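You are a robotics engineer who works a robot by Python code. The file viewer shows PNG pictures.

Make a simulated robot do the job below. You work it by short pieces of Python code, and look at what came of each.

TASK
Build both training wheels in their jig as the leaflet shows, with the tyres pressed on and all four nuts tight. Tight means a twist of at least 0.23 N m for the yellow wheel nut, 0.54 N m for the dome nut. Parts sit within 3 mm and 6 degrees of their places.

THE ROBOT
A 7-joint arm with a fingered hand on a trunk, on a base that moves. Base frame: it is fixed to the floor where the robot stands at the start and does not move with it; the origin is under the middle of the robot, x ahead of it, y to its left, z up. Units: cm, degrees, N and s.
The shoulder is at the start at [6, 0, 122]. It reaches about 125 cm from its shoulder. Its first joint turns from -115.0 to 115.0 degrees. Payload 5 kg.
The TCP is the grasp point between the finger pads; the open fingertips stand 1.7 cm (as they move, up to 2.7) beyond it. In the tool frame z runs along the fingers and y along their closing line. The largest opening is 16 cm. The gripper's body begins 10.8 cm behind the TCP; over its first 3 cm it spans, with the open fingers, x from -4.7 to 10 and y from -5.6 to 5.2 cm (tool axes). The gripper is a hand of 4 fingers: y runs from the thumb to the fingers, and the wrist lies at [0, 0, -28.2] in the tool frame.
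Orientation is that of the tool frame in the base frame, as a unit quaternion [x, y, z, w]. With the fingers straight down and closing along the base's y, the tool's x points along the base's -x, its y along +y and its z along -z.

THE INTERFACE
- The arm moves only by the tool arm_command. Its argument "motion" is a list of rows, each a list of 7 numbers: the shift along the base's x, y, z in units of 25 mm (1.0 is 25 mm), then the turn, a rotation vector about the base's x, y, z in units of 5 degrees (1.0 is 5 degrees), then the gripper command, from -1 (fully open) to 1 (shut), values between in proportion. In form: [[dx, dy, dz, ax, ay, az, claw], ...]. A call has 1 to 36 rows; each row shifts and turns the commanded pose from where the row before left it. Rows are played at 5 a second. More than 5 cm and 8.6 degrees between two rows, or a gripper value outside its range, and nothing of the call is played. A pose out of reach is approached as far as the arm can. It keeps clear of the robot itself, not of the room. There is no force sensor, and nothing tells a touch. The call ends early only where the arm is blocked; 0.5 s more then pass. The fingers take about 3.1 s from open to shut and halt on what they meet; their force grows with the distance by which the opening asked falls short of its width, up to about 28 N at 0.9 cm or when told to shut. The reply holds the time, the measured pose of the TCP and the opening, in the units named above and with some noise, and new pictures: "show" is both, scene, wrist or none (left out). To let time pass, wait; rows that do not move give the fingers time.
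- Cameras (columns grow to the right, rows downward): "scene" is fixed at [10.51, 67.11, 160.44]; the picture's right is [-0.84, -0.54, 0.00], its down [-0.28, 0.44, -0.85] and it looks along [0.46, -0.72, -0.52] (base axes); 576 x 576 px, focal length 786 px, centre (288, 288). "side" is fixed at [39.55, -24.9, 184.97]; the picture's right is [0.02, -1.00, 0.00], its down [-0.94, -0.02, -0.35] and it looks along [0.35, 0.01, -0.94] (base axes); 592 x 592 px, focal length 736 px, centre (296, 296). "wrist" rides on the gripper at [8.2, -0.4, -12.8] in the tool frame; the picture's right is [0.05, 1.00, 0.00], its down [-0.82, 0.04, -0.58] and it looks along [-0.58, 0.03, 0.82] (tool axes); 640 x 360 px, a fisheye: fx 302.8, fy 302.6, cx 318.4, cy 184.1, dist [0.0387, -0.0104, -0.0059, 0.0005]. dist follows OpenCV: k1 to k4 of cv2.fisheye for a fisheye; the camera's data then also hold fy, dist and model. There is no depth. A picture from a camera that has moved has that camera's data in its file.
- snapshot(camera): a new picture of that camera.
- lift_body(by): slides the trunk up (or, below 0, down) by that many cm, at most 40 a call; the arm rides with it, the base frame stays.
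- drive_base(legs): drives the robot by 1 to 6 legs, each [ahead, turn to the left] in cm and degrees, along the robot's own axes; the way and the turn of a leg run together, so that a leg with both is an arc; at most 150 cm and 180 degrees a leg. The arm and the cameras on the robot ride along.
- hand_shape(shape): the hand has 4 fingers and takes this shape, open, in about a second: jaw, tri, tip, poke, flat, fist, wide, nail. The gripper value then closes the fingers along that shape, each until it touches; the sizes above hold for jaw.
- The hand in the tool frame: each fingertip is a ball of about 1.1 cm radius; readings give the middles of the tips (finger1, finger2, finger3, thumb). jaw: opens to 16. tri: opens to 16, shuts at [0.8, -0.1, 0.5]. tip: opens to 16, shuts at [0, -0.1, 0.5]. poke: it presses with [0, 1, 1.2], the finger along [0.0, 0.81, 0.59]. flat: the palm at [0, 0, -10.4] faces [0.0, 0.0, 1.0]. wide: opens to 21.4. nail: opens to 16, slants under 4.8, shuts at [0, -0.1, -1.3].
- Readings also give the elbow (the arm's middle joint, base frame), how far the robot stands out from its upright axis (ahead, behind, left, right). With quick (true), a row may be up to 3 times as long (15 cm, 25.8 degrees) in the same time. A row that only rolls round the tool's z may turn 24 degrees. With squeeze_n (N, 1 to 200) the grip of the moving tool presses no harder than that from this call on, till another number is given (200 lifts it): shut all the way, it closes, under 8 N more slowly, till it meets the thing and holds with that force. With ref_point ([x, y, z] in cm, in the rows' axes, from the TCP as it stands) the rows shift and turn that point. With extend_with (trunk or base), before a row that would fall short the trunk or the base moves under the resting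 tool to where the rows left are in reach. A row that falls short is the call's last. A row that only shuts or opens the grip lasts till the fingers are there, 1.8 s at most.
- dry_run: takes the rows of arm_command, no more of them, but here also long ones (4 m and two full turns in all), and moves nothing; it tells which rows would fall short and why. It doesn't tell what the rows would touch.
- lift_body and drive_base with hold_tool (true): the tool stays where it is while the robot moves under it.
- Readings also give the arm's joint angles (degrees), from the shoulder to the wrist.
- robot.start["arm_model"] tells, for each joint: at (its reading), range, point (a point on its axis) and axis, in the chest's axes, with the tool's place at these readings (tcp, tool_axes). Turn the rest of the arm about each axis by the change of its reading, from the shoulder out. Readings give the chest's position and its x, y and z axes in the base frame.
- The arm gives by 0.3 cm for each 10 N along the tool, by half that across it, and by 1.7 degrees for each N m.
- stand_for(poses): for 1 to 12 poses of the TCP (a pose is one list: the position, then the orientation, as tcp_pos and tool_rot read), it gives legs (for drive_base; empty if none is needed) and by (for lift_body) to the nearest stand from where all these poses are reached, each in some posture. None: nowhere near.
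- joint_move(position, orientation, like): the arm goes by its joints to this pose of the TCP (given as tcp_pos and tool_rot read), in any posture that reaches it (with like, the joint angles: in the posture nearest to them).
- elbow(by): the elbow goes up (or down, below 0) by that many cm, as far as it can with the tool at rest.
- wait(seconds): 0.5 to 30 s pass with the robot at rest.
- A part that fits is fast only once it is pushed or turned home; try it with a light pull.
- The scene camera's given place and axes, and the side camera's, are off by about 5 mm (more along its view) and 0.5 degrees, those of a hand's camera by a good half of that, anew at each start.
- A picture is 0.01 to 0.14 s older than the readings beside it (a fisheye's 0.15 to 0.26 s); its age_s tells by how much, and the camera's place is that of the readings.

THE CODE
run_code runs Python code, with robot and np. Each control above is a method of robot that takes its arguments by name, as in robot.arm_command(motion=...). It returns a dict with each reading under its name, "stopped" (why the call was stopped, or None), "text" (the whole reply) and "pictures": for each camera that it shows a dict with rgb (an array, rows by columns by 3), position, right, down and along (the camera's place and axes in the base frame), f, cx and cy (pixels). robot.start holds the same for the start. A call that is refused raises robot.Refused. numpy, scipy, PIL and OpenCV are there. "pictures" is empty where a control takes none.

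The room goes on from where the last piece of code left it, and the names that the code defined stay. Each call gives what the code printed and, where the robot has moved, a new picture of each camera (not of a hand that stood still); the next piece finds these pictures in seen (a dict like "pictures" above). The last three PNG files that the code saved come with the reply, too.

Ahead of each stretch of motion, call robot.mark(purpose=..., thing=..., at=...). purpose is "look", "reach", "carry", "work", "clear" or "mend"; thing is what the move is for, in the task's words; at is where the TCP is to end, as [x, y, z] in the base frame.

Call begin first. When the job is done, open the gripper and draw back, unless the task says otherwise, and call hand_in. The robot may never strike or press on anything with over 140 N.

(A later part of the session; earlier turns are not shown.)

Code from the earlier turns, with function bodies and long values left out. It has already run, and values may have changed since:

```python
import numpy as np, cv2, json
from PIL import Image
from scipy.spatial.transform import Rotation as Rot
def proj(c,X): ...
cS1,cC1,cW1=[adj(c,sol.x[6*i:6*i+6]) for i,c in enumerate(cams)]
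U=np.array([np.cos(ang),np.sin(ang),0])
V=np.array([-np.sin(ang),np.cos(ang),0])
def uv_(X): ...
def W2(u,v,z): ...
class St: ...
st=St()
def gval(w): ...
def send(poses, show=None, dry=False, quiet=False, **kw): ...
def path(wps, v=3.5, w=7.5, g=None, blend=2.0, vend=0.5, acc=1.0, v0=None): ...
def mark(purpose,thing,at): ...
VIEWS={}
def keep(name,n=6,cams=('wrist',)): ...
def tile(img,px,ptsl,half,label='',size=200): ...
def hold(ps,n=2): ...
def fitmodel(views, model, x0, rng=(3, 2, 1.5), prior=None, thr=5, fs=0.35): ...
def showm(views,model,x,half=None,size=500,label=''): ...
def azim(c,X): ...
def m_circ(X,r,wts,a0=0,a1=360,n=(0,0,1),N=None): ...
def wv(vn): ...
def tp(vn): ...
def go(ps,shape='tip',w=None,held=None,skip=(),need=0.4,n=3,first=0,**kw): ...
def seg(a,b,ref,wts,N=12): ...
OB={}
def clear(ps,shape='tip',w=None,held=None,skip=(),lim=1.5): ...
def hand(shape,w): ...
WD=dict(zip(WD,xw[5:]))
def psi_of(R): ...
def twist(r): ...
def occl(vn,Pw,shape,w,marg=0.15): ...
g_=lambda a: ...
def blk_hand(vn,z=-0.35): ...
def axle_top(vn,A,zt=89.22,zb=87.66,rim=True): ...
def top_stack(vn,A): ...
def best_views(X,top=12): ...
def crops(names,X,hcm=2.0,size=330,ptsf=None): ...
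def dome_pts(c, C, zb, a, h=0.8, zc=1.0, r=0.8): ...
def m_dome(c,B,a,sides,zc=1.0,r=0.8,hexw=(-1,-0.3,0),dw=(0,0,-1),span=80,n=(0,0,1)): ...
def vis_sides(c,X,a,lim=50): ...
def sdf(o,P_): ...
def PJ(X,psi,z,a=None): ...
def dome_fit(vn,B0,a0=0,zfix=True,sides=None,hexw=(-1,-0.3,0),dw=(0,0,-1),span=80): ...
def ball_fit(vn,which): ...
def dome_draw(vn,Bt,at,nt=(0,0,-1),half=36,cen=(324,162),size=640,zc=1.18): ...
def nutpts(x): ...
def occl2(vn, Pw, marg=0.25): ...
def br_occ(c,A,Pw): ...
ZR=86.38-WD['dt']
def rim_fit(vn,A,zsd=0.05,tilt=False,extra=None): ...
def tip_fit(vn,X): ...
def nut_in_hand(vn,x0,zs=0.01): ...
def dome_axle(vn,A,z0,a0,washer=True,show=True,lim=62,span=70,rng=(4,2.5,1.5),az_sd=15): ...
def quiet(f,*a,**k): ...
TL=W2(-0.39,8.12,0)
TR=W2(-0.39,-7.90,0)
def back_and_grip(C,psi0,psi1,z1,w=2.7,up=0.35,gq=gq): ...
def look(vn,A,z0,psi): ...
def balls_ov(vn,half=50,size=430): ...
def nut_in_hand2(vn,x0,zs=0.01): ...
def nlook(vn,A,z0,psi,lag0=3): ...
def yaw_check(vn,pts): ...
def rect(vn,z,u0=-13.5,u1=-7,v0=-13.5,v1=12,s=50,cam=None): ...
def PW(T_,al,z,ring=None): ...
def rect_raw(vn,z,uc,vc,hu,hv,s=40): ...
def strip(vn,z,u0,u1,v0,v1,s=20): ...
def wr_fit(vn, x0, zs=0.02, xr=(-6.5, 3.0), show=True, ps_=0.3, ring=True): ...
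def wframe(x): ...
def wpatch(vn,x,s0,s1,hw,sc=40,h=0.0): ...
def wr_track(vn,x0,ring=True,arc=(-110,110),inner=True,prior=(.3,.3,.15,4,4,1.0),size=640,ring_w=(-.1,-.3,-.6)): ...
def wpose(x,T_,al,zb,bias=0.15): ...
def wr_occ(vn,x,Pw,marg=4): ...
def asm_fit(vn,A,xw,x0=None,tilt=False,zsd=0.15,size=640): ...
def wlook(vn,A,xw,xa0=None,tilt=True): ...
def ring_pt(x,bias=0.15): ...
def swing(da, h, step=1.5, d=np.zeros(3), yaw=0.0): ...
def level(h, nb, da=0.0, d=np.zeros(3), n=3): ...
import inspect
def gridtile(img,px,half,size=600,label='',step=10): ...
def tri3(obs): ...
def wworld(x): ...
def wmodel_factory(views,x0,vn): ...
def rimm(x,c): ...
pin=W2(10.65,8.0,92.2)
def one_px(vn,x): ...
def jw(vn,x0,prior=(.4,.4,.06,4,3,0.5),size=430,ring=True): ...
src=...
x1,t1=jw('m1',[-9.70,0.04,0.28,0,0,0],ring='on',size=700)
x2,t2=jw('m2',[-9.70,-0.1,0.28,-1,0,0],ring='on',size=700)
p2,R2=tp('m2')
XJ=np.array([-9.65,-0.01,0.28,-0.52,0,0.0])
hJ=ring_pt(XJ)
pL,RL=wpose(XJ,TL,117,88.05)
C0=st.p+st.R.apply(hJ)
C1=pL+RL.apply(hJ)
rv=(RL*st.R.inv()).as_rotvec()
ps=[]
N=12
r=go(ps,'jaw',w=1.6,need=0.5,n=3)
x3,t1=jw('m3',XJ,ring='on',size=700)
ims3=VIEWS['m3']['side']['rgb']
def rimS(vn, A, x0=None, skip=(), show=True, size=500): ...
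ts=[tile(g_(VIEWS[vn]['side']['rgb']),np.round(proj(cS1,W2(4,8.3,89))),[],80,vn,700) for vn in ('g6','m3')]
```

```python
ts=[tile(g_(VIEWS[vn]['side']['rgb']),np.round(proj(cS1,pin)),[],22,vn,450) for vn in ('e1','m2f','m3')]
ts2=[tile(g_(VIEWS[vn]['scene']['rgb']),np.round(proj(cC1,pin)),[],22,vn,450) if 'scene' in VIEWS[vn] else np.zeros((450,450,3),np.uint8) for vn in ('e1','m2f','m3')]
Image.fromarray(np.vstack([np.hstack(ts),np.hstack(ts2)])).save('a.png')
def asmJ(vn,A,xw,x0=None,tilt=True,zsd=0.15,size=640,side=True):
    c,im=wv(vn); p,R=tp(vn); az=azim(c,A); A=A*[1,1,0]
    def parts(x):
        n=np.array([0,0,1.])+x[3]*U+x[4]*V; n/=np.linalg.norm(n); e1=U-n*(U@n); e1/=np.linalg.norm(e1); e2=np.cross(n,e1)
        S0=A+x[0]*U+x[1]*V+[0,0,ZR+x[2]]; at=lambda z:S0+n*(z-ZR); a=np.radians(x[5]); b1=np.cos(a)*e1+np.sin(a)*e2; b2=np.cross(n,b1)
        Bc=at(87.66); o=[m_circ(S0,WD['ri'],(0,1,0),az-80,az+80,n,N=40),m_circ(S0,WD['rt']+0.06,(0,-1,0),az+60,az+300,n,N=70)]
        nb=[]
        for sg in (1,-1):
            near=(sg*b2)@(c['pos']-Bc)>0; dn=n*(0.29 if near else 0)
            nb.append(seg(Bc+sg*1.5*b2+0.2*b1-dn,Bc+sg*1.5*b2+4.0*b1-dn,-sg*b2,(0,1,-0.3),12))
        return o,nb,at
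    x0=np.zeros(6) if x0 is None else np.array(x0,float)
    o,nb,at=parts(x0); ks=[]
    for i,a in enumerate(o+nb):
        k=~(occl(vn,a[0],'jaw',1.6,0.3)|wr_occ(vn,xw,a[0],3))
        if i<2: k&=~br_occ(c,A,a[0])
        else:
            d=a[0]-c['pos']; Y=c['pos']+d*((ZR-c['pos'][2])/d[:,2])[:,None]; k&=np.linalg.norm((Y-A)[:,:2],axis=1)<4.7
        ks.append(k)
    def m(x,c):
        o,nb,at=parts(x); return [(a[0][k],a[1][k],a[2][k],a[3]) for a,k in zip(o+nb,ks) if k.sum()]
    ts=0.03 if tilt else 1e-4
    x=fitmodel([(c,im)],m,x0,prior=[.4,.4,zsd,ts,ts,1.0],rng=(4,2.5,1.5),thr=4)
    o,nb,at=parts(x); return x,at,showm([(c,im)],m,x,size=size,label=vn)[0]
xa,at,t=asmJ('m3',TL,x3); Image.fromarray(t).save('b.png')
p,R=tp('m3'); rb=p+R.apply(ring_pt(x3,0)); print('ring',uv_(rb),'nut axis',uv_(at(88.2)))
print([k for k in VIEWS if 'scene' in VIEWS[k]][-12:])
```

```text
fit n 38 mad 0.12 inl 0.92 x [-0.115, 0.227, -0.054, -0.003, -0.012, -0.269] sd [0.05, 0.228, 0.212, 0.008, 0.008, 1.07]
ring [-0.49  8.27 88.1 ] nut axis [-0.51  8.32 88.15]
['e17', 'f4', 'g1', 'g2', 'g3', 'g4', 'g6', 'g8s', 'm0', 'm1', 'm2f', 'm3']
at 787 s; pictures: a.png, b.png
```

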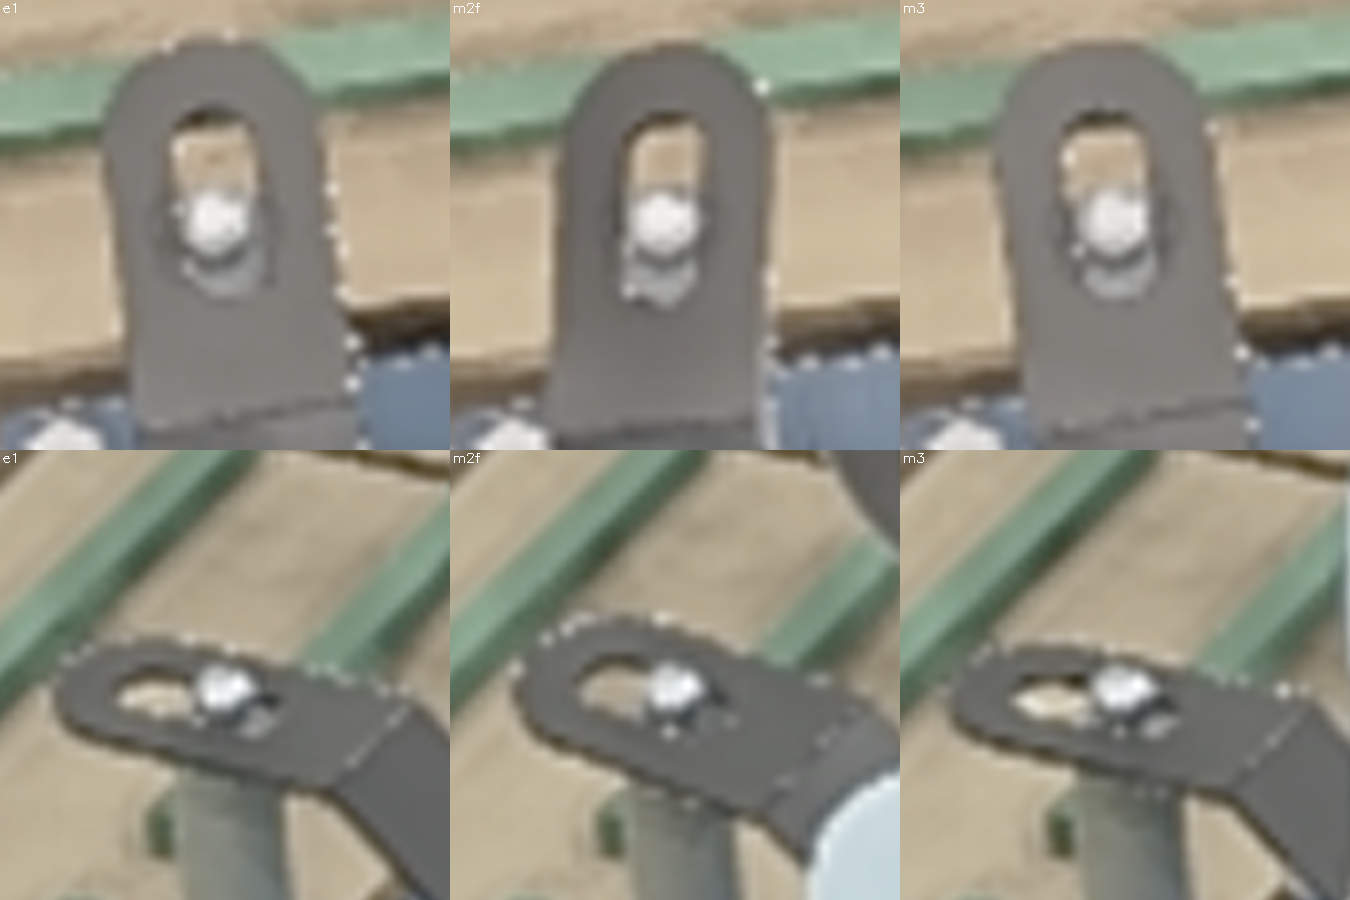

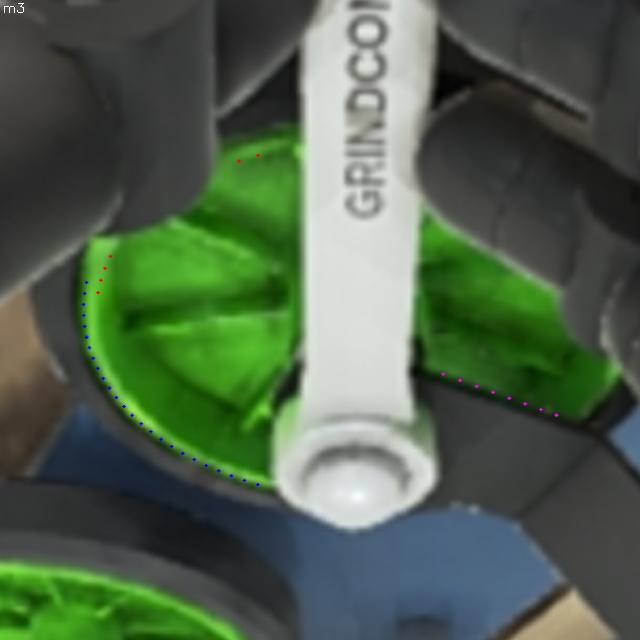

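```python
mark('clear','wrench ring off the left dome nut',st.p+[0,0,2.6])
ps=swing(1.5,hJ,step=0.75,d=0.08*U+0.05*V)
p_,R_,_=ps[-1]; ps+=[(p_+[0,0,dz],R_,1.0) for dz in (0.15,0.32,0.5)]
r=send(hold(ps,3),show='wrist')
def jlook(vn,A,xw,ring='on',cams=('wrist','side','scene'),tilt=False,xa0=None):
    keep(vn,8,cams=cams); x,t1=jw(vn,xw,ring=ring,size=460); xa,at,t2=quiet(asmJ,vn,A,x,xa0,tilt,size=460)
    p,R=tp(vn); Rg,ax,n,sd=wframe(x); rb=p+R.apply(Rg-0.7*n); d=R.apply(ax); c,im=wv(vn)
    print('  asm',np.round(xa,3).tolist(),'ring',uv_(rb),'ring - nut',(uv_(rb)-uv_(at(rb[2]-xa[2])))[:2],'alpha %.1f'%np.degrees(np.arctan2(d@V,d@U)),'normal deg',np.degrees(R.apply(n)@np.c_[U,V]),'twist',twist(VIEWS[vn]['r']),'tips',VIEWS[vn]['r']['fingertips'],VIEWS[vn]['r']['width'])
    t3=tile(g_(im),proj(c,rb+[0,0,0.5]),[],32,vn,460); row=[t1,t2,t3]
    if 'side' in cams:
        xs,t4=quiet(rimS,vn,A,size=460); print('  rim (side cam)',xs[:2]); a=uv_(A); pn=W2(10.65,np.sign(a[1])*8,92.2)
        t5=tile(g_(VIEWS[vn]['side']['rgb']),np.round(proj(cS1,pn)),[],22,vn,460); t6=tile(g_(VIEWS[vn]['scene']['rgb']),np.round(proj(cC1,pn)),[],22,vn,460)
        return x,xa,np.vstack([np.hstack(row),np.hstack([t4,t5,t6])])
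    return x,xa,np.hstack(row)
x4,xa,t=jlook('m4',TL,x3); Image.fromarray(t).save('a.png')
```

```text
t 789.5 stop None bench [-5.09 16.71 89.37] err [-0.1  -0.1  -0.16] rerr [-0.03  0.06  0.08] w 0.0 q [-1.3, 32.1, 6.0, 137.0, -15.8, 11.5, -16.6] elbow [-18.08  15.27 162.02]
m4 wrench in hand [-9.7, -0.07, 0.29, -1.12, 0.52, 0.13] mad 0.22 one 0.26
  asm [0.227, 0.992, 1.395, -0.0, 0.0, 0.208] ring [-0.43  8.2  88.47] ring - nut [-0.27 -0.91] alpha 119.2 normal deg [-0.08  0.54] twist [ 0.05  0.1  -0.04] tips [[2.91, 0.88, 0.73], [-0.01, 0.86, 0.72], [-3.08, 0.89, 0.63], [-0.03, -1.17, 0.35]] 0.0
  rim (side cam) [-0.14  8.24]
at 789 s; pictures: scene, wrist, side, a.png
```

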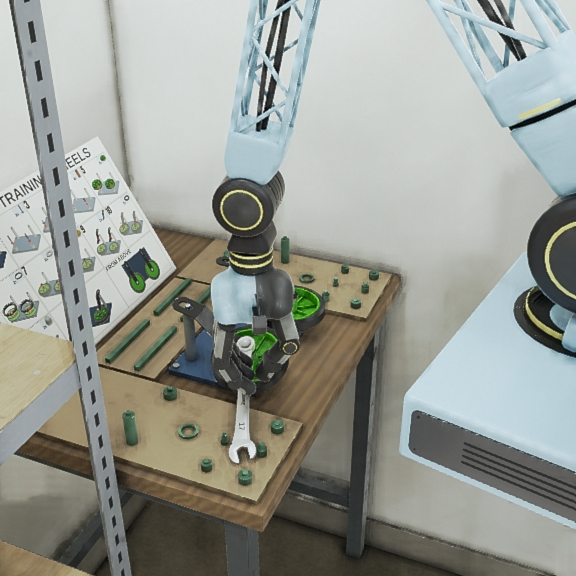

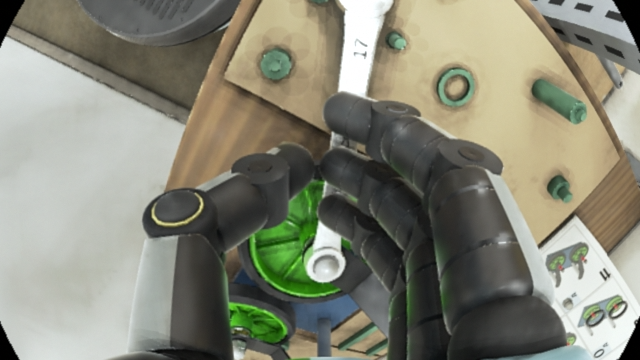

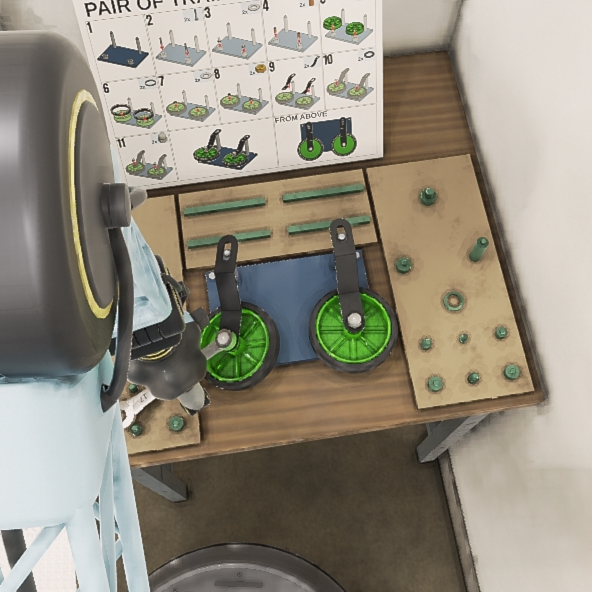

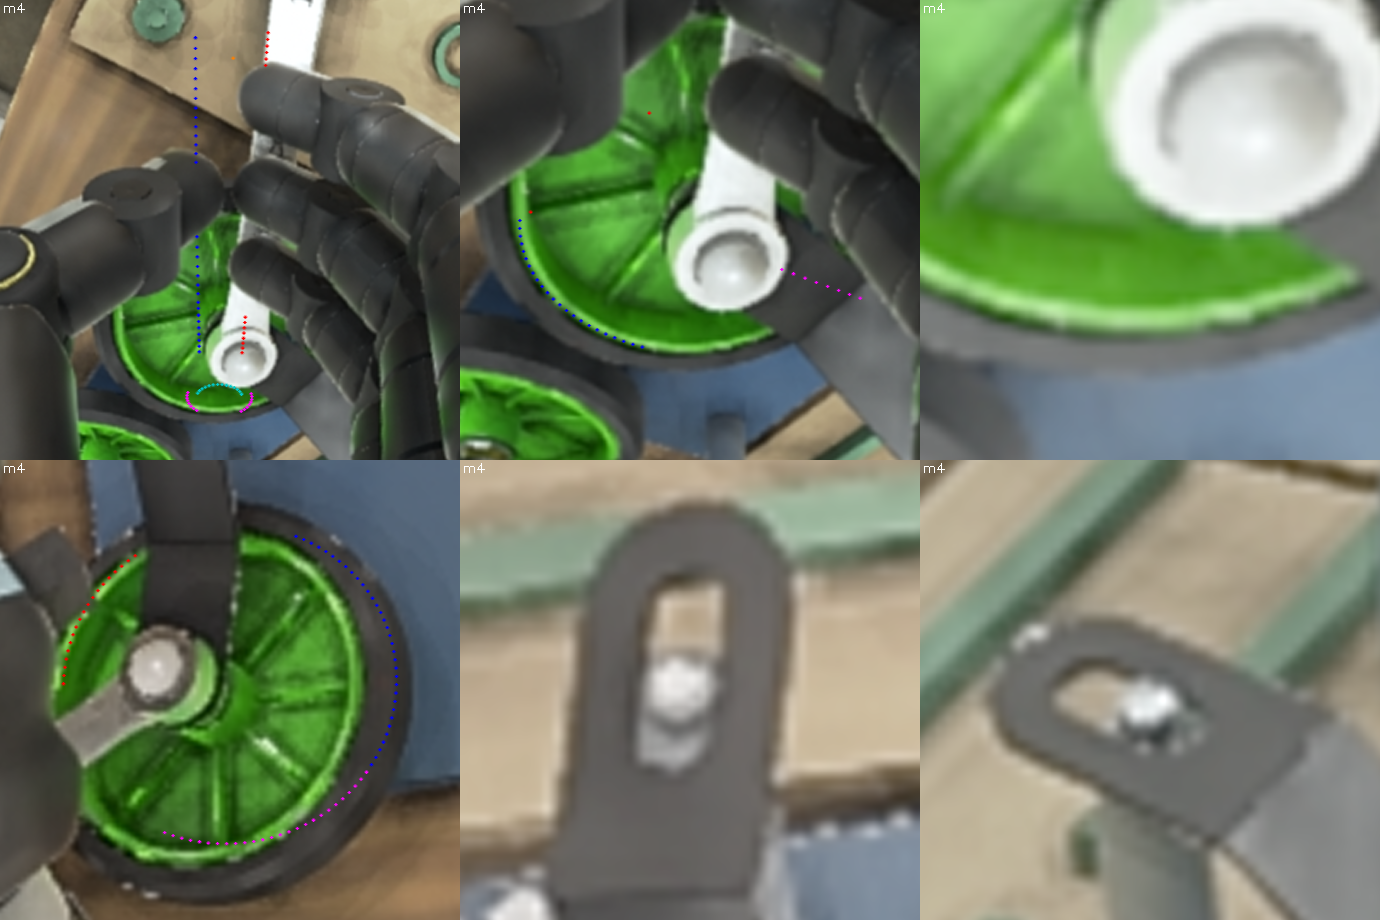

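```python
for k,v in VIEWS.items():
    if (k[0]=='g' and k[1].isdigit()) or k[0]=='m' and k[1].isdigit():
        r=v['r']; e=(Rot.from_quat(r['tool_rot'])*v['R'].inv()).as_rotvec(degrees=True); d=uv_(np.array(r['tcp_pos']))-uv_(v['cmd'])
        print(k,'t',r['t'],'psi+180 %.1f'%(psi_of(v['R'])+180),'cmd',np.round(uv_(v['cmd']),2),'err',np.round(d,2),'twist',np.round(e,2),'w',r['width'])
cw4,imw4=wv('m4'); ims4=VIEWS['m4']['side']['rgb']; imc4=VIEWS['m4']['scene']['rgb']
pr=W2(-0.7,9.9,89); ph=W2(-7,25.5,82.5)
A_=[gridtile(im,np.round(proj(c,pr)),h,500) for c,im,h in ((cw4,imw4,35),(cS1,ims4,25),(cC1,imc4,25))]
B_=[gridtile(im,np.round(proj(c,ph+(pr-ph)*0.15)),h,500) for c,im,h in ((cw4,imw4,50),(cS1,ims4,30),(cC1,imc4,35))]
Image.fromarray(np.vstack([np.hstack(A_),np.hstack(B_)])).save('a.png')
```

```text
g1 t 735.9 psi+180 269.3 cmd [-10.64  -0.3   84.6 ] err [ 0.02 -0.05 -0.04] twist [-0.16 -0.01  0.08] w 2.81
g2 t 737.8 psi+180 269.0 cmd [-10.54  -0.35  80.1 ] err [-0.   -0.03 -0.04] twist [-0.07 -0.09  0.47] w 2.81
g3 t 739.6 psi+180 269.0 cmd [-10.54  -0.35  80.1 ] err [ 0.14  0.01 -0.06] twist [-0.07 -0.09  0.47] w 1.06
g4 t 741.3 psi+180 269.0 cmd [-10.54  -0.35  81.6 ] err [ 0.15  0.12 -0.17] twist [-0.07 -0.09  0.47] w 0.72
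g5 t 744.3 psi+180 269.0 cmd [-10.54  -0.35  81.6 ] err [ 0.15  0.12 -0.17] twist [-0.07 -0.09  0.47] w 0.58
g6 t 750.7 psi+180 131.5 cmd [-6.78 15.5  90.74] err [-0.05 -0.17 -0.12] twist [-0.02  0.12  0.07] w 0.54
g7 t 752.3 psi+180 131.5 cmd [-6.68 15.62 89.24] err [ 0.05 -0.07 -0.12] twist [-0.02  0.12  0.07] w 0.53
g8 t 753.6 psi+180 131.5 cmd [-6.71 15.62 88.64] err [ 0.01 -0.13 -0.13] twist [-0.17  0.05  0.21] w 0.54
g8s t 753.6 psi+180 131.5 cmd [-6.71 15.62 88.64] err [ 0.01 -0.13 -0.13] twist [-0.17  0.05  0.21] w 0.54
g9_0 t 754.7 psi+180 127.5 cmd [-6.18 16.11 88.64] err [ 0.06 -0.16 -0.11] twist [-0.12 -0.01  0.29] w 0.53
g10 t 756.0 psi+180 127.5 cmd [-6.18 16.11 88.09] err [ 0.02  0.03 -0.19] twist [-0.35 -0.29  0.27] w 0.54
g11 t 757.3 psi+180 128.3 cmd [-6.3  15.95 88.56] err [ 0.13 -0.06 -0.05] twist [-0.02  0.    0.06] w 0.53
g12_0 t 758.6 psi+180 124.4 cmd [-5.76 16.36 88.3 ] err [ 0.09 -0.18 -0.04] twist [0.18 0.23 0.46] w 0.53
g12_1 t 759.9 psi+180 119.4 cmd [-5.03 16.8  88.3 ] err [ 0.05 -0.04 -0.07] twist [-0.22  0.11  0.52] w 0.53
g12_2 t 761.2 psi+180 114.4 cmd [-4.27 17.18 88.3 ] err [-0.05 -0.15 -0.08] twist [-0.12  0.27  0.55] w 0.53
g12_3 t 762.5 psi+180 109.4 cmd [-3.55 17.46 88.3 ] err [-0.   -0.08 -0.14] twist [-0.21  0.27  0.73] w 0.52
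g12_4 t 763.8 psi+180 104.4 cmd [-2.82 17.68 88.3 ] err [-0.04 -0.12 -0.11] twist [-0.23  0.36  1.05] w 0.52
g12_5 t 765.1 psi+180 99.4 cmd [-2.07 17.83 88.3 ] err [-0.22 -0.11 -0.07] twist [-0.08  0.08  0.93] w 0.52
g12_6 t 766.4 psi+180 94.3 cmd [-1.36 17.92 88.3 ] err [-0.23 -0.17 -0.01] twist [-0.07  0.    1.03] w 0.52
g12_7 t 767.7 psi+180 89.2 cmd [-0.64 17.94 88.3 ] err [-0.43 -0.15  0.02] twist [-0.2   0.65  1.07] w 0.52
g12_8 t 769.1 psi+180 84.1 cmd [ 0.07 17.89 88.3 ] err [-0.3  -0.05 -0.11] twist [0.03 0.09 0.81] w 0.52
g13_0 t 770.2 psi+180 89.0 cmd [-0.35 17.93 88.3 ] err [-0.28  0.01 -0.08] twist [-0.13  0.17  0.45] w 0.53
g13_1 t 771.3 psi+180 93.3 cmd [-0.78 17.93 88.3 ] err [-0.3  -0.18 -0.12] twist [-0.1   0.11  0.15] w 0.52
g13_2 t 772.4 psi+180 96.8 cmd [-1.29 17.9  88.3 ] err [-0.07 -0.04 -0.04] twist [-0.24  0.19  0.25] w 0.52
g13_3 t 773.5 psi+180 100.3 cmd [-1.79 17.83 88.3 ] err [-0.06 -0.1  -0.04] twist [0.04 0.26 0.35] w 0.49
g14 t 775.5 psi+180 102.3 cmd [-2.13 17.76 88.85] err [ 0.03 -0.01 -0.02] twist [0.02 0.05 0.19] w 0.01
m0 t 775.5 psi+180 102.3 cmd [-2.13 17.76 88.85] err [ 0.03 -0.01 -0.02] twist [0.02 0.05 0.19] w 0.01
m1 t 782.2 psi+180 113.5 cmd [-4.42 18.18 86.41] err [-0.04  0.05 -0.02] twist [-0.04  0.13  0.01] w 4.12
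m2 t 784.3 psi+180 113.5 cmd [-4.42 18.18 86.41] err [-0.01  0.07 -0.03] twist [-0.04  0.13  0.01] w 1.58
m2f t 784.3 psi+180 113.5 cmd [-4.42 18.18 86.41] err [-0.01  0.07 -0.03] twist [-0.04  0.13  0.01] w 1.58
m3 t 787.4 psi+180 116.5 cmd [-4.83 16.86 89.03] err [ 0.01  0.09 -0.02] twist [-0.1   0.05  0.07] w 1.54
m4 t 789.5 psi+180 118.0 cmd [-4.98 16.79 89.53] err [ 0.09  0.06 -0.11] twist [ 0.05  0.1  -0.04] w 0.0
at 789 s; pictures: a.png
```

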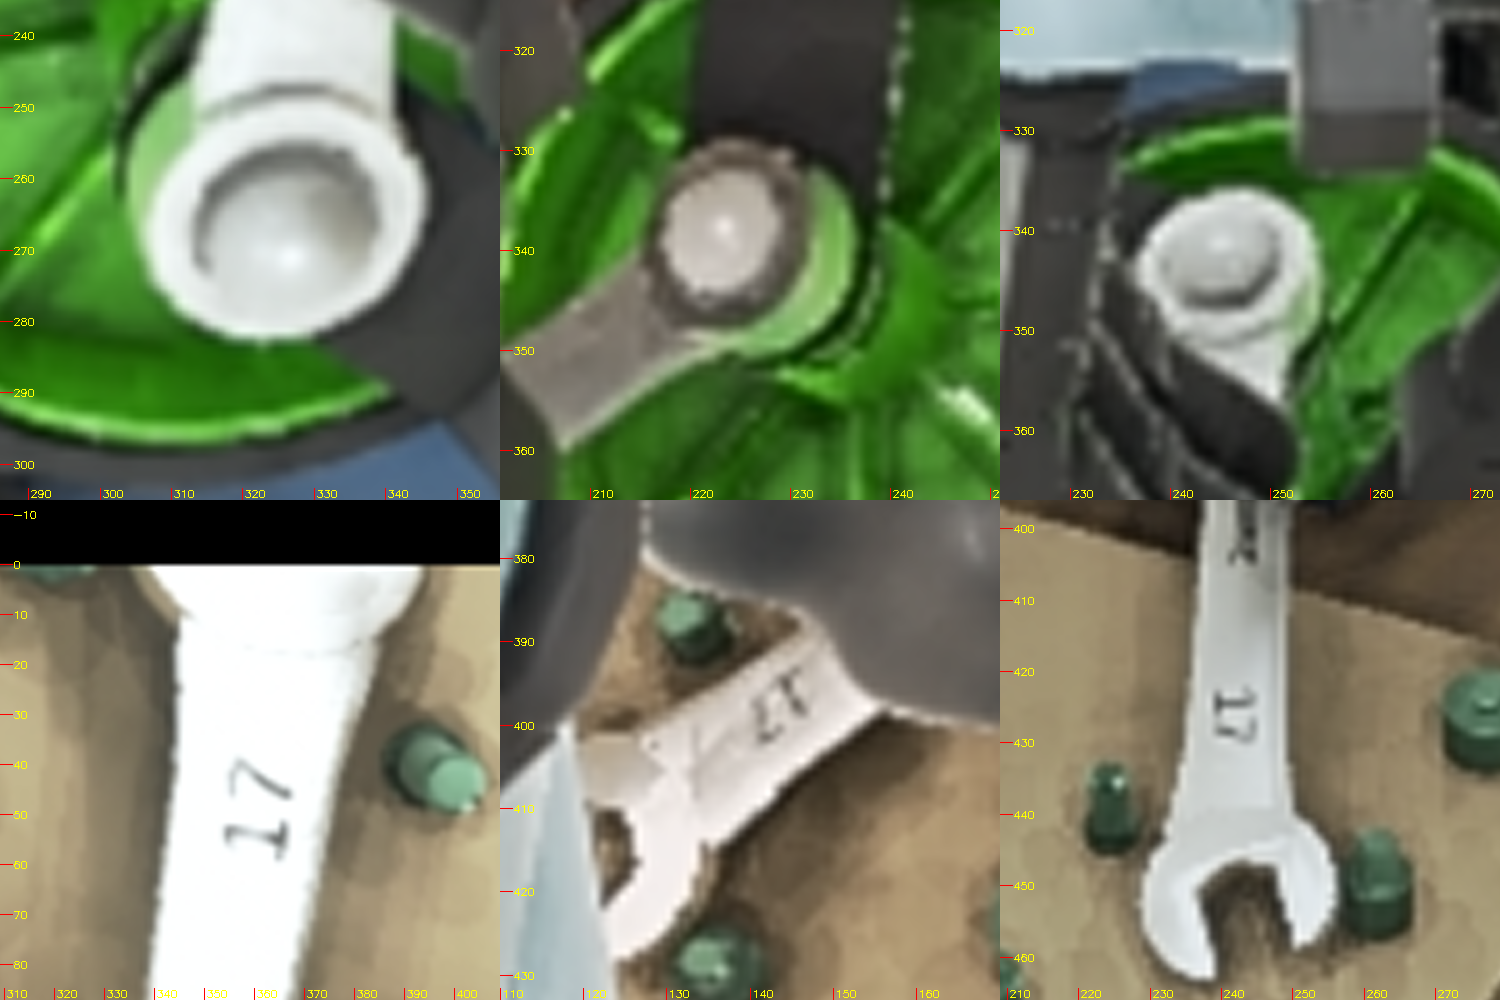

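```python
X,res=tri3([(cw4,(325.8,265.5)),(cS1,(223.7,338.0)),(cC1,(245.6,343.0))]); print('ring top',uv_(X),res)
X3,res=tri3([(cw4,(360.2,54.3)),(cS1,(145.3,396.5)),(cC1,(243.0,423.6))]); print('1',uv_(X3),res, np.linalg.norm(X3-X))
X2,res=tri3([(cS1,(120.5,416.5)),(cC1,(242.3,451.5))]); print('head',uv_(X2),res, np.linalg.norm(X2-X))
d=X3-X; al=np.degrees(np.arctan2(d@V,d@U)); pt=np.degrees(np.arcsin(-d[2]/np.linalg.norm(d)))-1.2; print(al,pt)
views=[(cw4,imw4),(cS1,ims4),(cC1,imc4)]
def wmodel2(views,x0,rngs):
    def m(x,c):
        Rg,ax,n,sd=wworld(x); o=[]; i=[j for j,v in enumerate(views) if v[0] is c][0]
        for sg in (1,-1):
            ss=rngs[i][0 if sg==1 else 1]
            if len(ss)==0: continue
            near=(sg*sd)@(c['pos']-(Rg+8*ax))>0
            P_=Rg-(0.34+(0.32 if near else 0))*n+np.outer(ss,ax)+np.outer(sg*(0.835+0.0085*(ss-2.6)),sd)
            o.append((P_,np.tile(ax,(len(ss),1)),P_-sg*sd,(-.1,-.3,-.6)))
        dv=c['pos']-Rg; azc=np.degrees(np.arctan2(dv@V,dv@U))
        o.append(m_circ(Rg,1.365,(-.1,-.3,-.6),azc+100,azc+260,n,N=20))
        return o
    return m
L_=np.linspace
rngs=[(np.r_[L_(2.4,4,5),L_(12,14.6,10)],np.r_[L_(2.4,4,5),L_(12.3,14.6,10)]),(np.r_[L_(2.4,3.2,3),L_(13,14.6,6)],np.r_[L_(2.4,3.2,3),L_(13.8,14.6,3)]),(L_(9.5,14.6,14),L_(9.5,14.6,14))]
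x0=list(uv_(X))+[al,pt,10]; m=wmodel2(views,x0,rngs)
xW=fitmodel(views,m,x0,prior=[.3,.3,.3,3,3,8],rng=(3,2,1.5),thr=4)
t=showm(views,m,xW,size=500)
def rimm4(x,c):
    n=np.array([0,0,1.])+x[3]*U+x[4]*V; n/=np.linalg.norm(n); C=W2(*x[:3]); dv=c['pos']-C; az=np.degrees(np.arctan2(dv@V,dv@U))
    if c['dist'] is not None: return [m_circ(C,WD['rt']+0.06,(0,-1,0),170,285,n,N=40)]
    if c is cS1: return [m_circ(C,WD['rt']+0.06,(0,-1,0),25,70,n,N=12),m_circ(C,WD['rt']+0.06,(0,-1,0),-90,-35,n,N=20),m_circ(C,WD['ri'],(0,1,0),135,265,n,N=40)]
    return [m_circ(C,WD['rt']+0.06,(0,-1,0),255,275,n,N=5)]
xr=fitmodel(views[:2],rimm4,[-0.45,9.2,86.1,0.0,0.28],prior=[.4,.4,.4,.1,.1],rng=(5,3,1.5),thr=4)
t2=showm(views,rimm4,xr,half=75,size=500)
Image.fromarray(np.vstack([np.hstack(t),np.hstack(t2)])).save('a.png')
```

```text
ring top [-0.4  10.2  88.86] [[0.9, 2.1], [0.3, 0.8], [-0.2, 0.6]]
1 [-5.5  22.3  83.96] [[-0.6, 1.0], [-0.3, 0.4], [-0.4, 0.0]] 14.0142986724872
head [-7.31 26.17 82.5 ] [[-0.1, -0.4], [0.4, 0.1]] 18.53122558261102
112.84782569575174 19.27936688008915
fit n 119 mad 0.42 inl 0.65 x [-0.339, 9.926, 88.585, 112.417, 18.809, 4.008] sd [0.033, 0.041, 0.034, 0.131, 0.547, 2.881]
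fit n 101 mad 0.20 inl 0.90 x [-0.448, 9.182, 86.064, 0.02, 0.312] sd [0.014, 0.016, 0.031, 0.008, 0.009]
at 789 s; pictures: a.png
```

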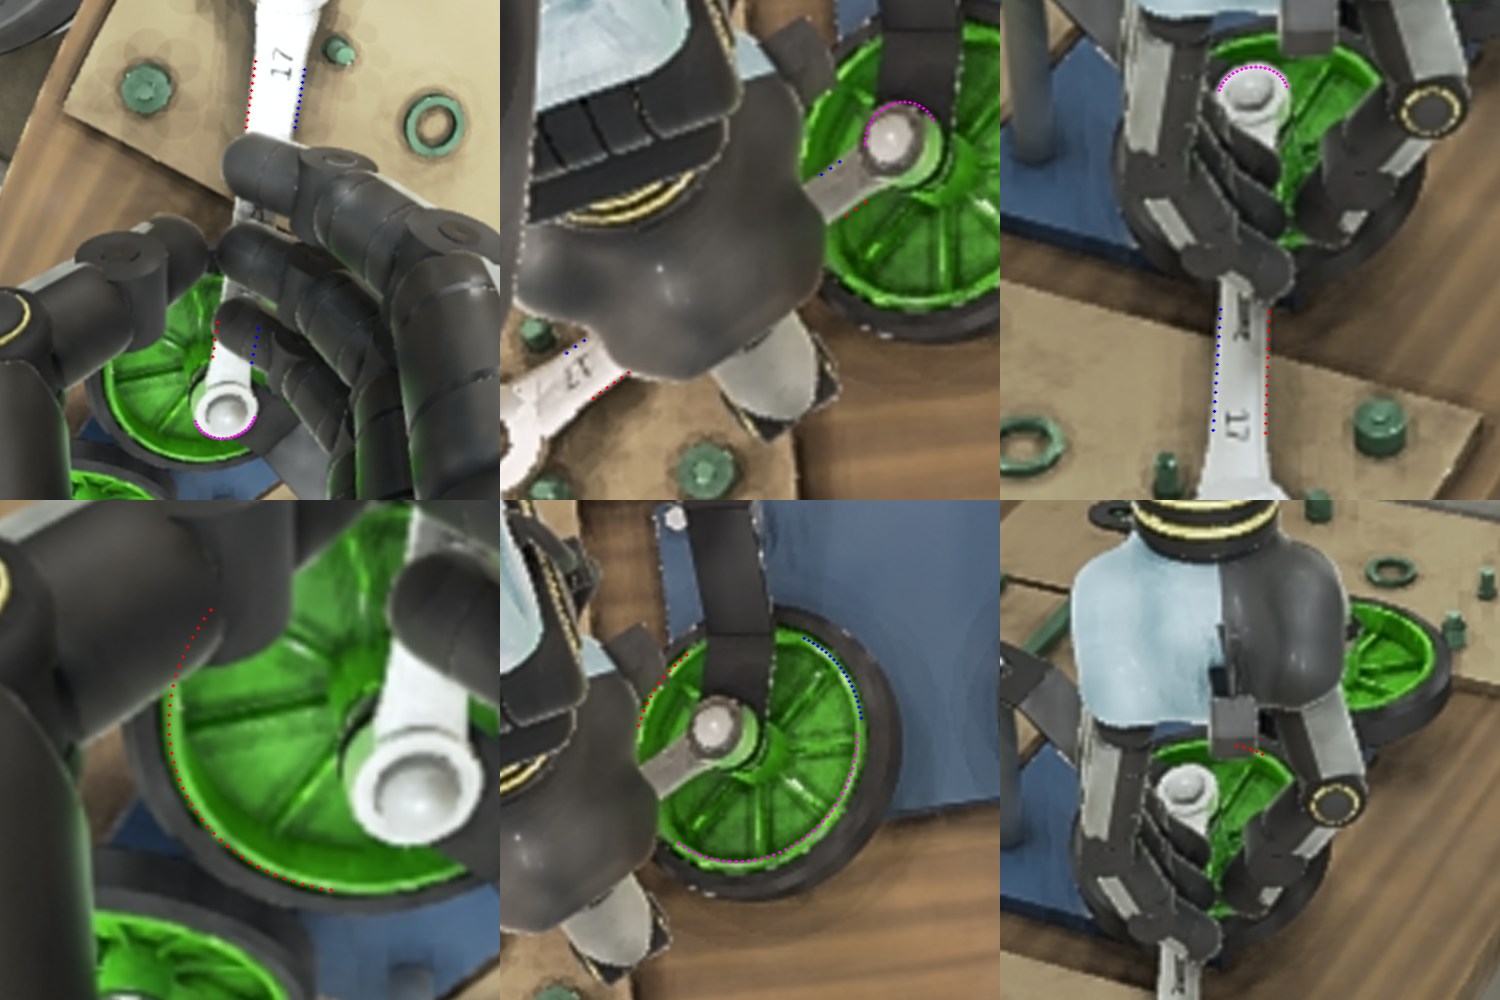

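```python
def asmframe(x):
    Q=Rot.from_rotvec(x[3]*U+x[4]*V+np.array([0,0,1.])*x[5],degrees=True); C=W2(*x[:3])
    return Q,(lambda u,v,z:C+Q.apply(np.outer(np.atleast_1d(u),U)+np.outer(np.atleast_1d(v),V)+np.outer(np.atleast_1d(z)-ZR,[0,0,1.])))
def asm_model(arcs,brk):
    def m(x,c):
        Q,F=asmframe(x); n=Q.apply([0,0,1.]); C=W2(*x[:3]); o=[]; key='w' if c['dist'] is not None else ('s' if c is cS1 else 'c')
        for (kind,a0,a1) in arcs.get(key,[]):
            o.append(m_circ(C,WD['rt']+0.06,(0,-1,0),a0,a1,n,N=int((a1-a0)/3)) if kind=='o' else m_circ(C,WD['ri'],(0,1,0),a0,a1,n,N=int((a1-a0)/3)))
        for (sg,u0,u1,z,wts) in brk.get(key,[]):
            near=(sg*Q.apply(V))@(c['pos']-F(u0,0,z)[0])>0; zz=z-(0.29 if near else 0)
            o.append(seg(F(u0,sg*1.5,zz)[0],F(u1,sg*1.5,zz)[0],-sg*Q.apply(V),wts,12))
        return o
    return m
gr=(0,1,-0.3); br=(.4,.4,.2)
brk={'s':[(1,1.8,3.8,87.66,gr),(-1,1.8,3.8,87.66,gr),(1,9.2,12.0,91.7,br),(-1,9.2,12.0,91.7,br)]}
res={}
for vn,wn,arcs,x0 in (('m2f','m0',{'s':[('o',25,85),('o',-90,-30),('i',135,265)],'w':[('o',205,330)]},[-0.54,8.82,86.06,-10.7,-1.2,-9]),
                   ('m4','m4',{'s':[('o',25,70),('o',-90,-35),('i',135,265)],'w':[('o',170,285)]},[-0.45,9.18,86.06,-17.3,0,-14]),
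                   ('m3','m3',{'s':[('o',25,70),('o',-90,-35),('i',135,265)],'w':[('o',185,275)]},[-0.45,8.1,85.95,0,0,0])):
    views=[(cS1,VIEWS[vn]['side']['rgb']),wv(wn)]; m=asm_model(arcs,brk)
    x=fitmodel(views,m,x0,prior=[.3,.3,.3,5,5,5],rng=(4,2.5,1.5),thr=4); res[vn]=(x,showm(views[:1],m,x,size=500,label=vn)[0])
# the ring's roll now
def ringm(x,c):
    Rg,ax,n,sd=wworld(x); o=m_old(x,c)[:-1]; dv=c['pos']-Rg; azc=np.degrees(np.arctan2(dv@V,dv@U))
    if c['dist'] is not None: o+=[m_circ(Rg,1.365,(-.1,-.3,-.6),185,400,n,N=40),m_circ(Rg-n,1.365,(-.1,-.5,-.4),165,195,n,N=6)]
    elif c is cC1: o+=[m_circ(Rg,1.365,(-.1,-.3,-.6),azc+100,azc+260,n,N=20)]
    else: o+=[m_circ(Rg-n,1.365,(-.1,-.6,-.3),215,330,n,N=20)]
    return o
views=[(cw4,imw4),(cS1,ims4),(cC1,imc4)]; m_old=wmodel2(views,x0,rngs)
xW=fitmodel(views,ringm,[-0.4,10.15,88.85,112.7,19.2,10],prior=[.3,.3,.3,3,3,8],rng=(2,1.5),thr=4)
t=[tile(im,proj(c,W2(*xW[:3])),[proj(c,m_[0]) for m_ in ringm(xW,c)],h,'',500) for (c,im),h in zip(views,(35,20,20))]
Image.fromarray(np.vstack([np.hstack([res[k][1] for k in res]),np.hstack(t)])).save('a.png')
for vn,xw_ in (('m2f',[-0.741,9.587,89.007,113.8,15.5,1.0]),('m4',xW)):
    Q,F=asmframe(res[vn][0]); Rg,ax,n,sd=wworld(xw_); a=Q.inv().apply(ax); nn=Q.inv().apply(n); rr=Q.inv().apply(Rg-W2(*res[vn][0][:3]))
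    print(vn,'upright alpha %.1f'%np.degrees(np.arctan2(a@V,a@U)),'pitch %.1f'%np.degrees(-a[2]),'normal',np.degrees([nn@U,nn@V]),'ring top',rr@U,rr@V,rr[2]+ZR)
```

```text
fit n 163 mad 0.20 inl 0.83 x [-0.543, 8.862, 86.061, -10.927, -1.889, -9.008] sd [0.013, 0.013, 0.025, 0.36, 0.254, 0.263]
fit n 148 mad 0.25 inl 0.79 x [-0.469, 9.217, 86.101, -17.073, -0.99, -14.019] sd [0.015, 0.016, 0.03, 0.407, 0.478, 0.275]
fit n 146 mad 0.18 inl 0.84 x [-0.418, 8.141, 85.904, 2.341, -0.706, 1.417] sd [0.013, 0.017, 0.038, 0.47, 0.46, 0.282]
fit n 150 mad 0.31 inl 0.71 x [-0.455, 10.157, 88.759, 112.235, 19.86, 6.262] sd [0.02, 0.022, 0.02, 0.128, 0.508, 1.474]
m2f upright alpha 122.2 pitch 5.0 normal [-4.77  2.86] ring top -0.16604741970225398 0.12335318240873999 88.97691227903938
m4 upright alpha 124.8 pitch 4.4 normal [-3.45  2.96] ring top -0.06796126943353444 0.10744467694548225 88.76028156949319
at 789 s; pictures: a.png
```

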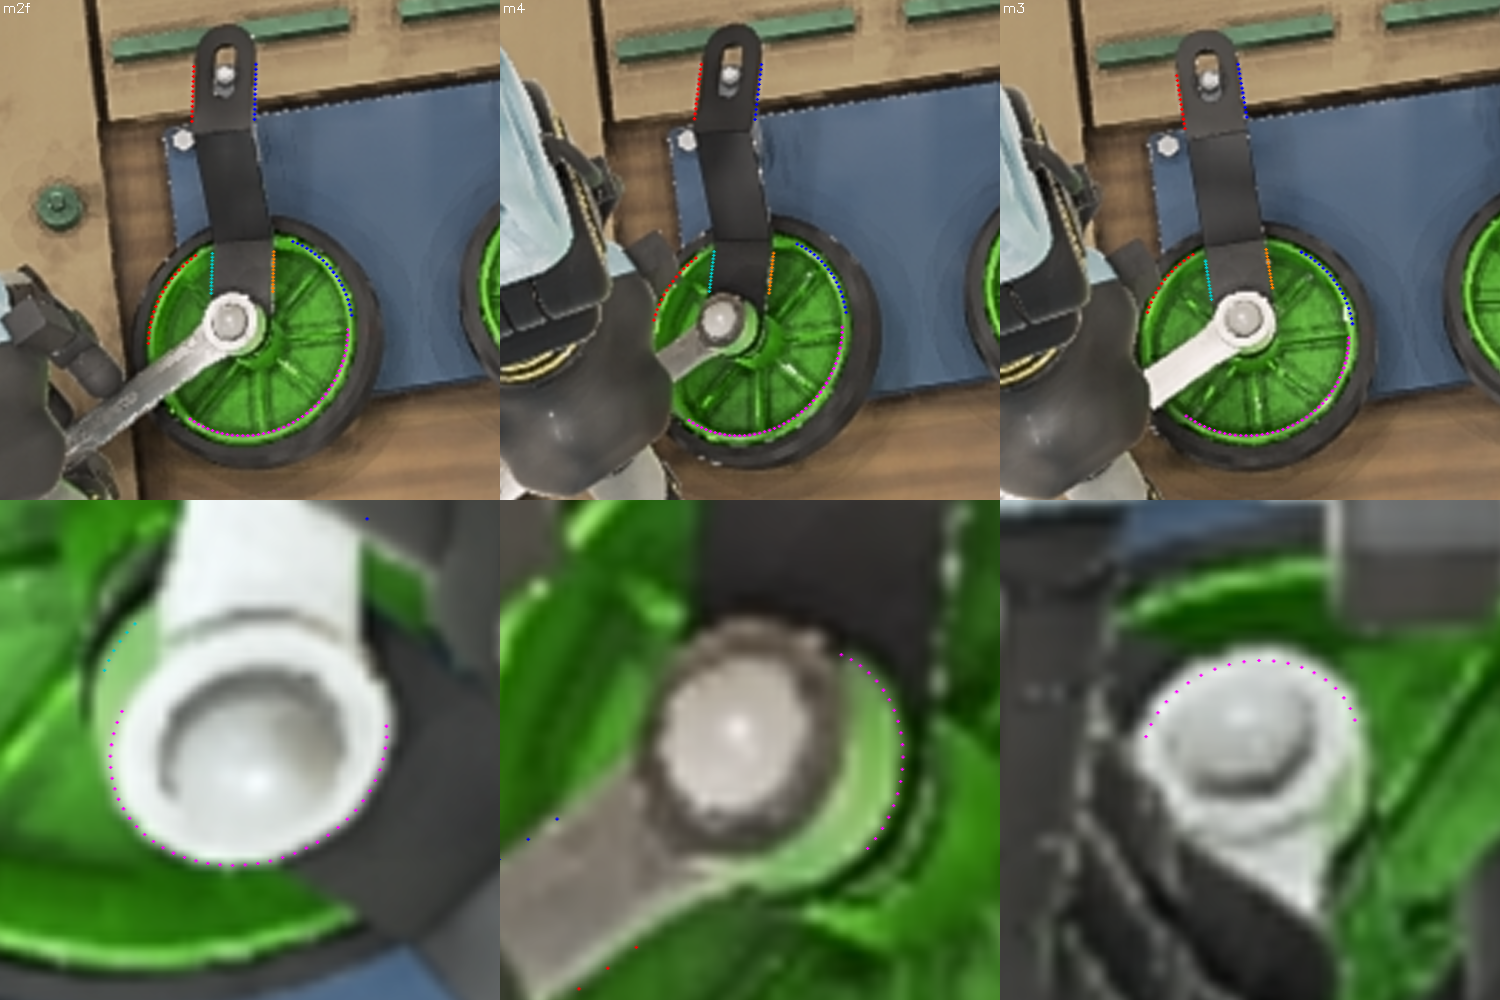

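```python
xW=np.array([-0.43,10.17,88.80,112.4,19.6,6.5]); Rg,ax,n,sd=wworld(xW)
XJ=np.array([-6.0,-0.08,-0.05,-0.49,0,4.0])
def pose_for(xw,Rg_top,ax_,n_):
    Rg0,a0,n0,s0=wframe(xw); R=Rot.from_matrix(np.c_[ax_,n_,np.cross(ax_,n_)]@np.c_[a0,n0,np.cross(a0,n0)].T)
    return Rg_top-R.apply(Rg0+0.3*n0),R
pgr,Rgr=pose_for(XJ,Rg,ax,n); ppre=pgr+n*2.3
print(uv_(pgr),uv_(ppre),psi_of(Rgr),(Rgr*st.R.inv()).as_rotvec(degrees=True))
Qa,Fa=asmframe(res['m4'][0]); Ca=W2(*res['m4'][0][:3])
def tilted_clear(ps):
    best={}; prev=(st.p,st.R,st.g); sW=np.linspace(0,19,39)
    for i,(p,R,g) in enumerate(ps):
        nm,S=hand('jaw',max(8*(1-g),0.01)); P_=p+R.apply(S[:,:3])
        L=uv_(TL*[1,1,0]+[0,0,ZR]+Qa.inv().apply(P_-Ca))
        r_=np.hypot(L[:,0]-uv_(TL)[0],L[:,1]-uv_(TL)[1])
        D={'rim':np.hypot(r_-5.0,L[:,2]-85.95)-0.1,'tyre':np.hypot(np.maximum(r_-6.25,0),L[:,2]-85.5),'nut':np.hypot(np.maximum(r_-1.37,0),np.maximum(L[:,2]-89.9,0))}
        for k in ('BLoL','BSL','BHiL'): D[k]=sdf(OB[k],L)
        q=np.c_[(P_-Rg)@ax,(P_-Rg)@sd,(P_-Rg)@n+0.5]; D['handle']=np.linalg.norm(np.maximum(np.abs(q-[9,0,0])-[9,0.92,0.2],0),axis=1)
        for k,d in D.items():
            d=d-S[:,3]; j=np.argmin(d)
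            if d[j]<best.get(k,(9,))[0]: best[k]=(round(float(d[j]),2),nm[j],i)
    return best
ps=path([(ppre,Rgr),(pgr,Rgr)],v=1.0,w=4,acc=0.4,blend=0.5,vend=0.25)
ps=[(p,R,gval(min(3.7,1.0*(i+1)))) for i,(p,R,g) in enumerate(ps)]
print(len(ps),tilted_clear(ps)); print(clear(ps,'jaw',skip=('asmL','hubL','BLoL','BSL','BHiL','domeLa','nutL','axleL')))
print(send(ps,dry=True)[:60])
```

```text
[-2.5  15.3  86.46] [-2.55 16.11 88.61] -68.9010461116692 [-17.46  -9.26  -6.44]
10 {'rim': (0.86, 'thumb', 9), 'tyre': (0.62, 'thumb', 9), 'nut': (1.82, 'f13', 8), 'BLoL': (1.63, 'f13', 9), 'BSL': (3.51, 'f13', 9), 'BHiL': (6.27, 'f13', 9), 'handle': (0.86, 'thumb', 7)}
[((1.44, 'f13', 9), 'dpegL')]
every row is in reach
fingertips at the last pose, as now be
at 789 s; pictures: scene, wrist, side
```

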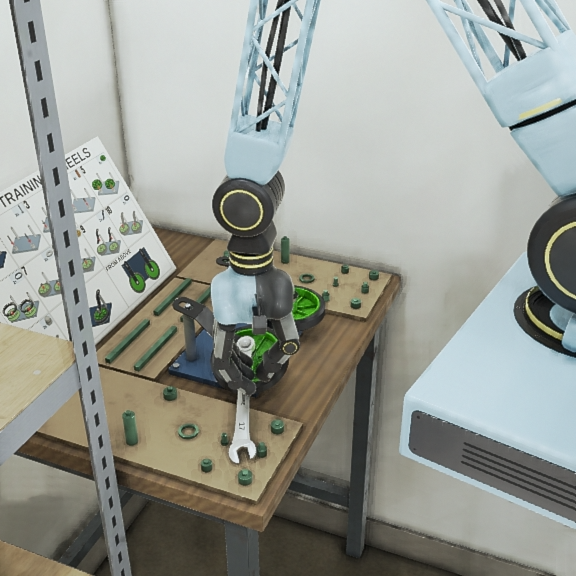

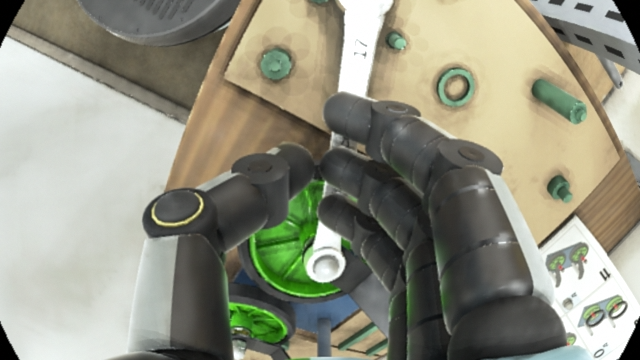

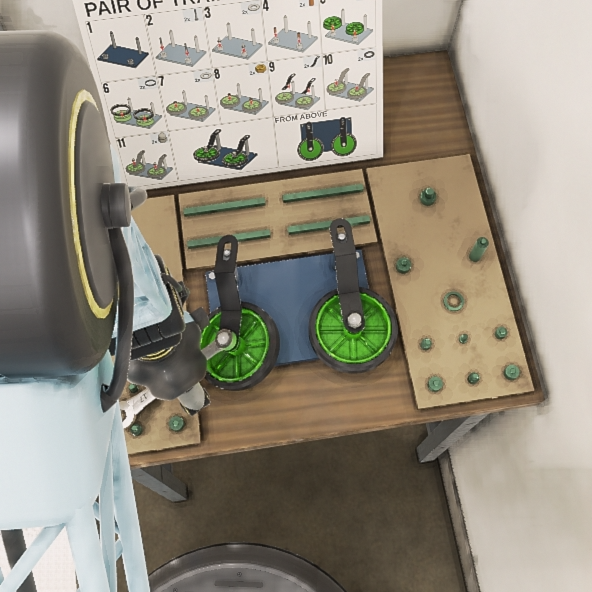

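```python
ts=[tile(VIEWS[vn]['wrist']['rgb'],(318,180),[],45,vn,500) for vn in ('m1','m2','m3')]
ts2=[tile(VIEWS[vn]['wrist']['rgb'],(320,45),[],50,vn,500) for vn in ('m1','m2','m3')]
Image.fromarray(np.vstack([np.hstack(ts2),np.hstack(ts)])).save('a.png')
def nrm_(im):
    g=im.astype(np.float32).mean(2); g=cv2.resize(g,None,fx=3,fy=3,interpolation=cv2.INTER_CUBIC); b=cv2.morphologyEx(g,cv2.MORPH_CLOSE,np.ones((13,13),np.uint8)); return (b-g)/b
def match(va,vb,px,h=(7,7),s=6):
    A=nrm_(VIEWS[va]['wrist']['rgb']);B=nrm_(VIEWS[vb]['wrist']['rgb']); x,y=int(px[0]*3+1),int(px[1]*3+1)
    T=A[y-h[1]*3:y+h[1]*3+1,x-h[0]*3:x+h[0]*3+1]; S=B[y-(h[1]+s)*3:y+(h[1]+s)*3+1,x-(h[0]+s)*3:x+(h[0]+s)*3+1]
    c=cv2.matchTemplate(S,T,cv2.TM_CCOEFF_NORMED); j,i=np.unravel_index(c.argmax(),c.shape)
    sub=lambda a,b,c_:0.5*(a-c_)/(a-2*b+c_)
    return np.round([(i+sub(*c[j,i-1:i+2])-s*3)/3,(j+sub(*c[j-1:j+2,i])-s*3)/3,c.max()],2)
for px,h in (((324,75),(11,8)),((324,90),(11,8)),((319,160),(7,10)),((317,185),(7,10)),((315,213),(7,12))):
    print(px,match('m1','m2',px,h),match('m1','m3',px,h))
```

```text
(324, 75) [-2.82 -0.27  0.98] [-4.87 -1.13  0.99]
(324, 90) [-2.65 -0.28  0.99] [-4.41 -1.14  0.97]
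(319, 160) [-1.95 -0.32  0.91] [-2.76 -1.25  0.93]
(317, 185) [-1.45 -0.26  0.97] [-1.9  -1.11  0.92]
(315, 213) [-1.12 -0.05  0.94] [-1.11 -0.75  0.75]
at 789 s; pictures: a.png
```

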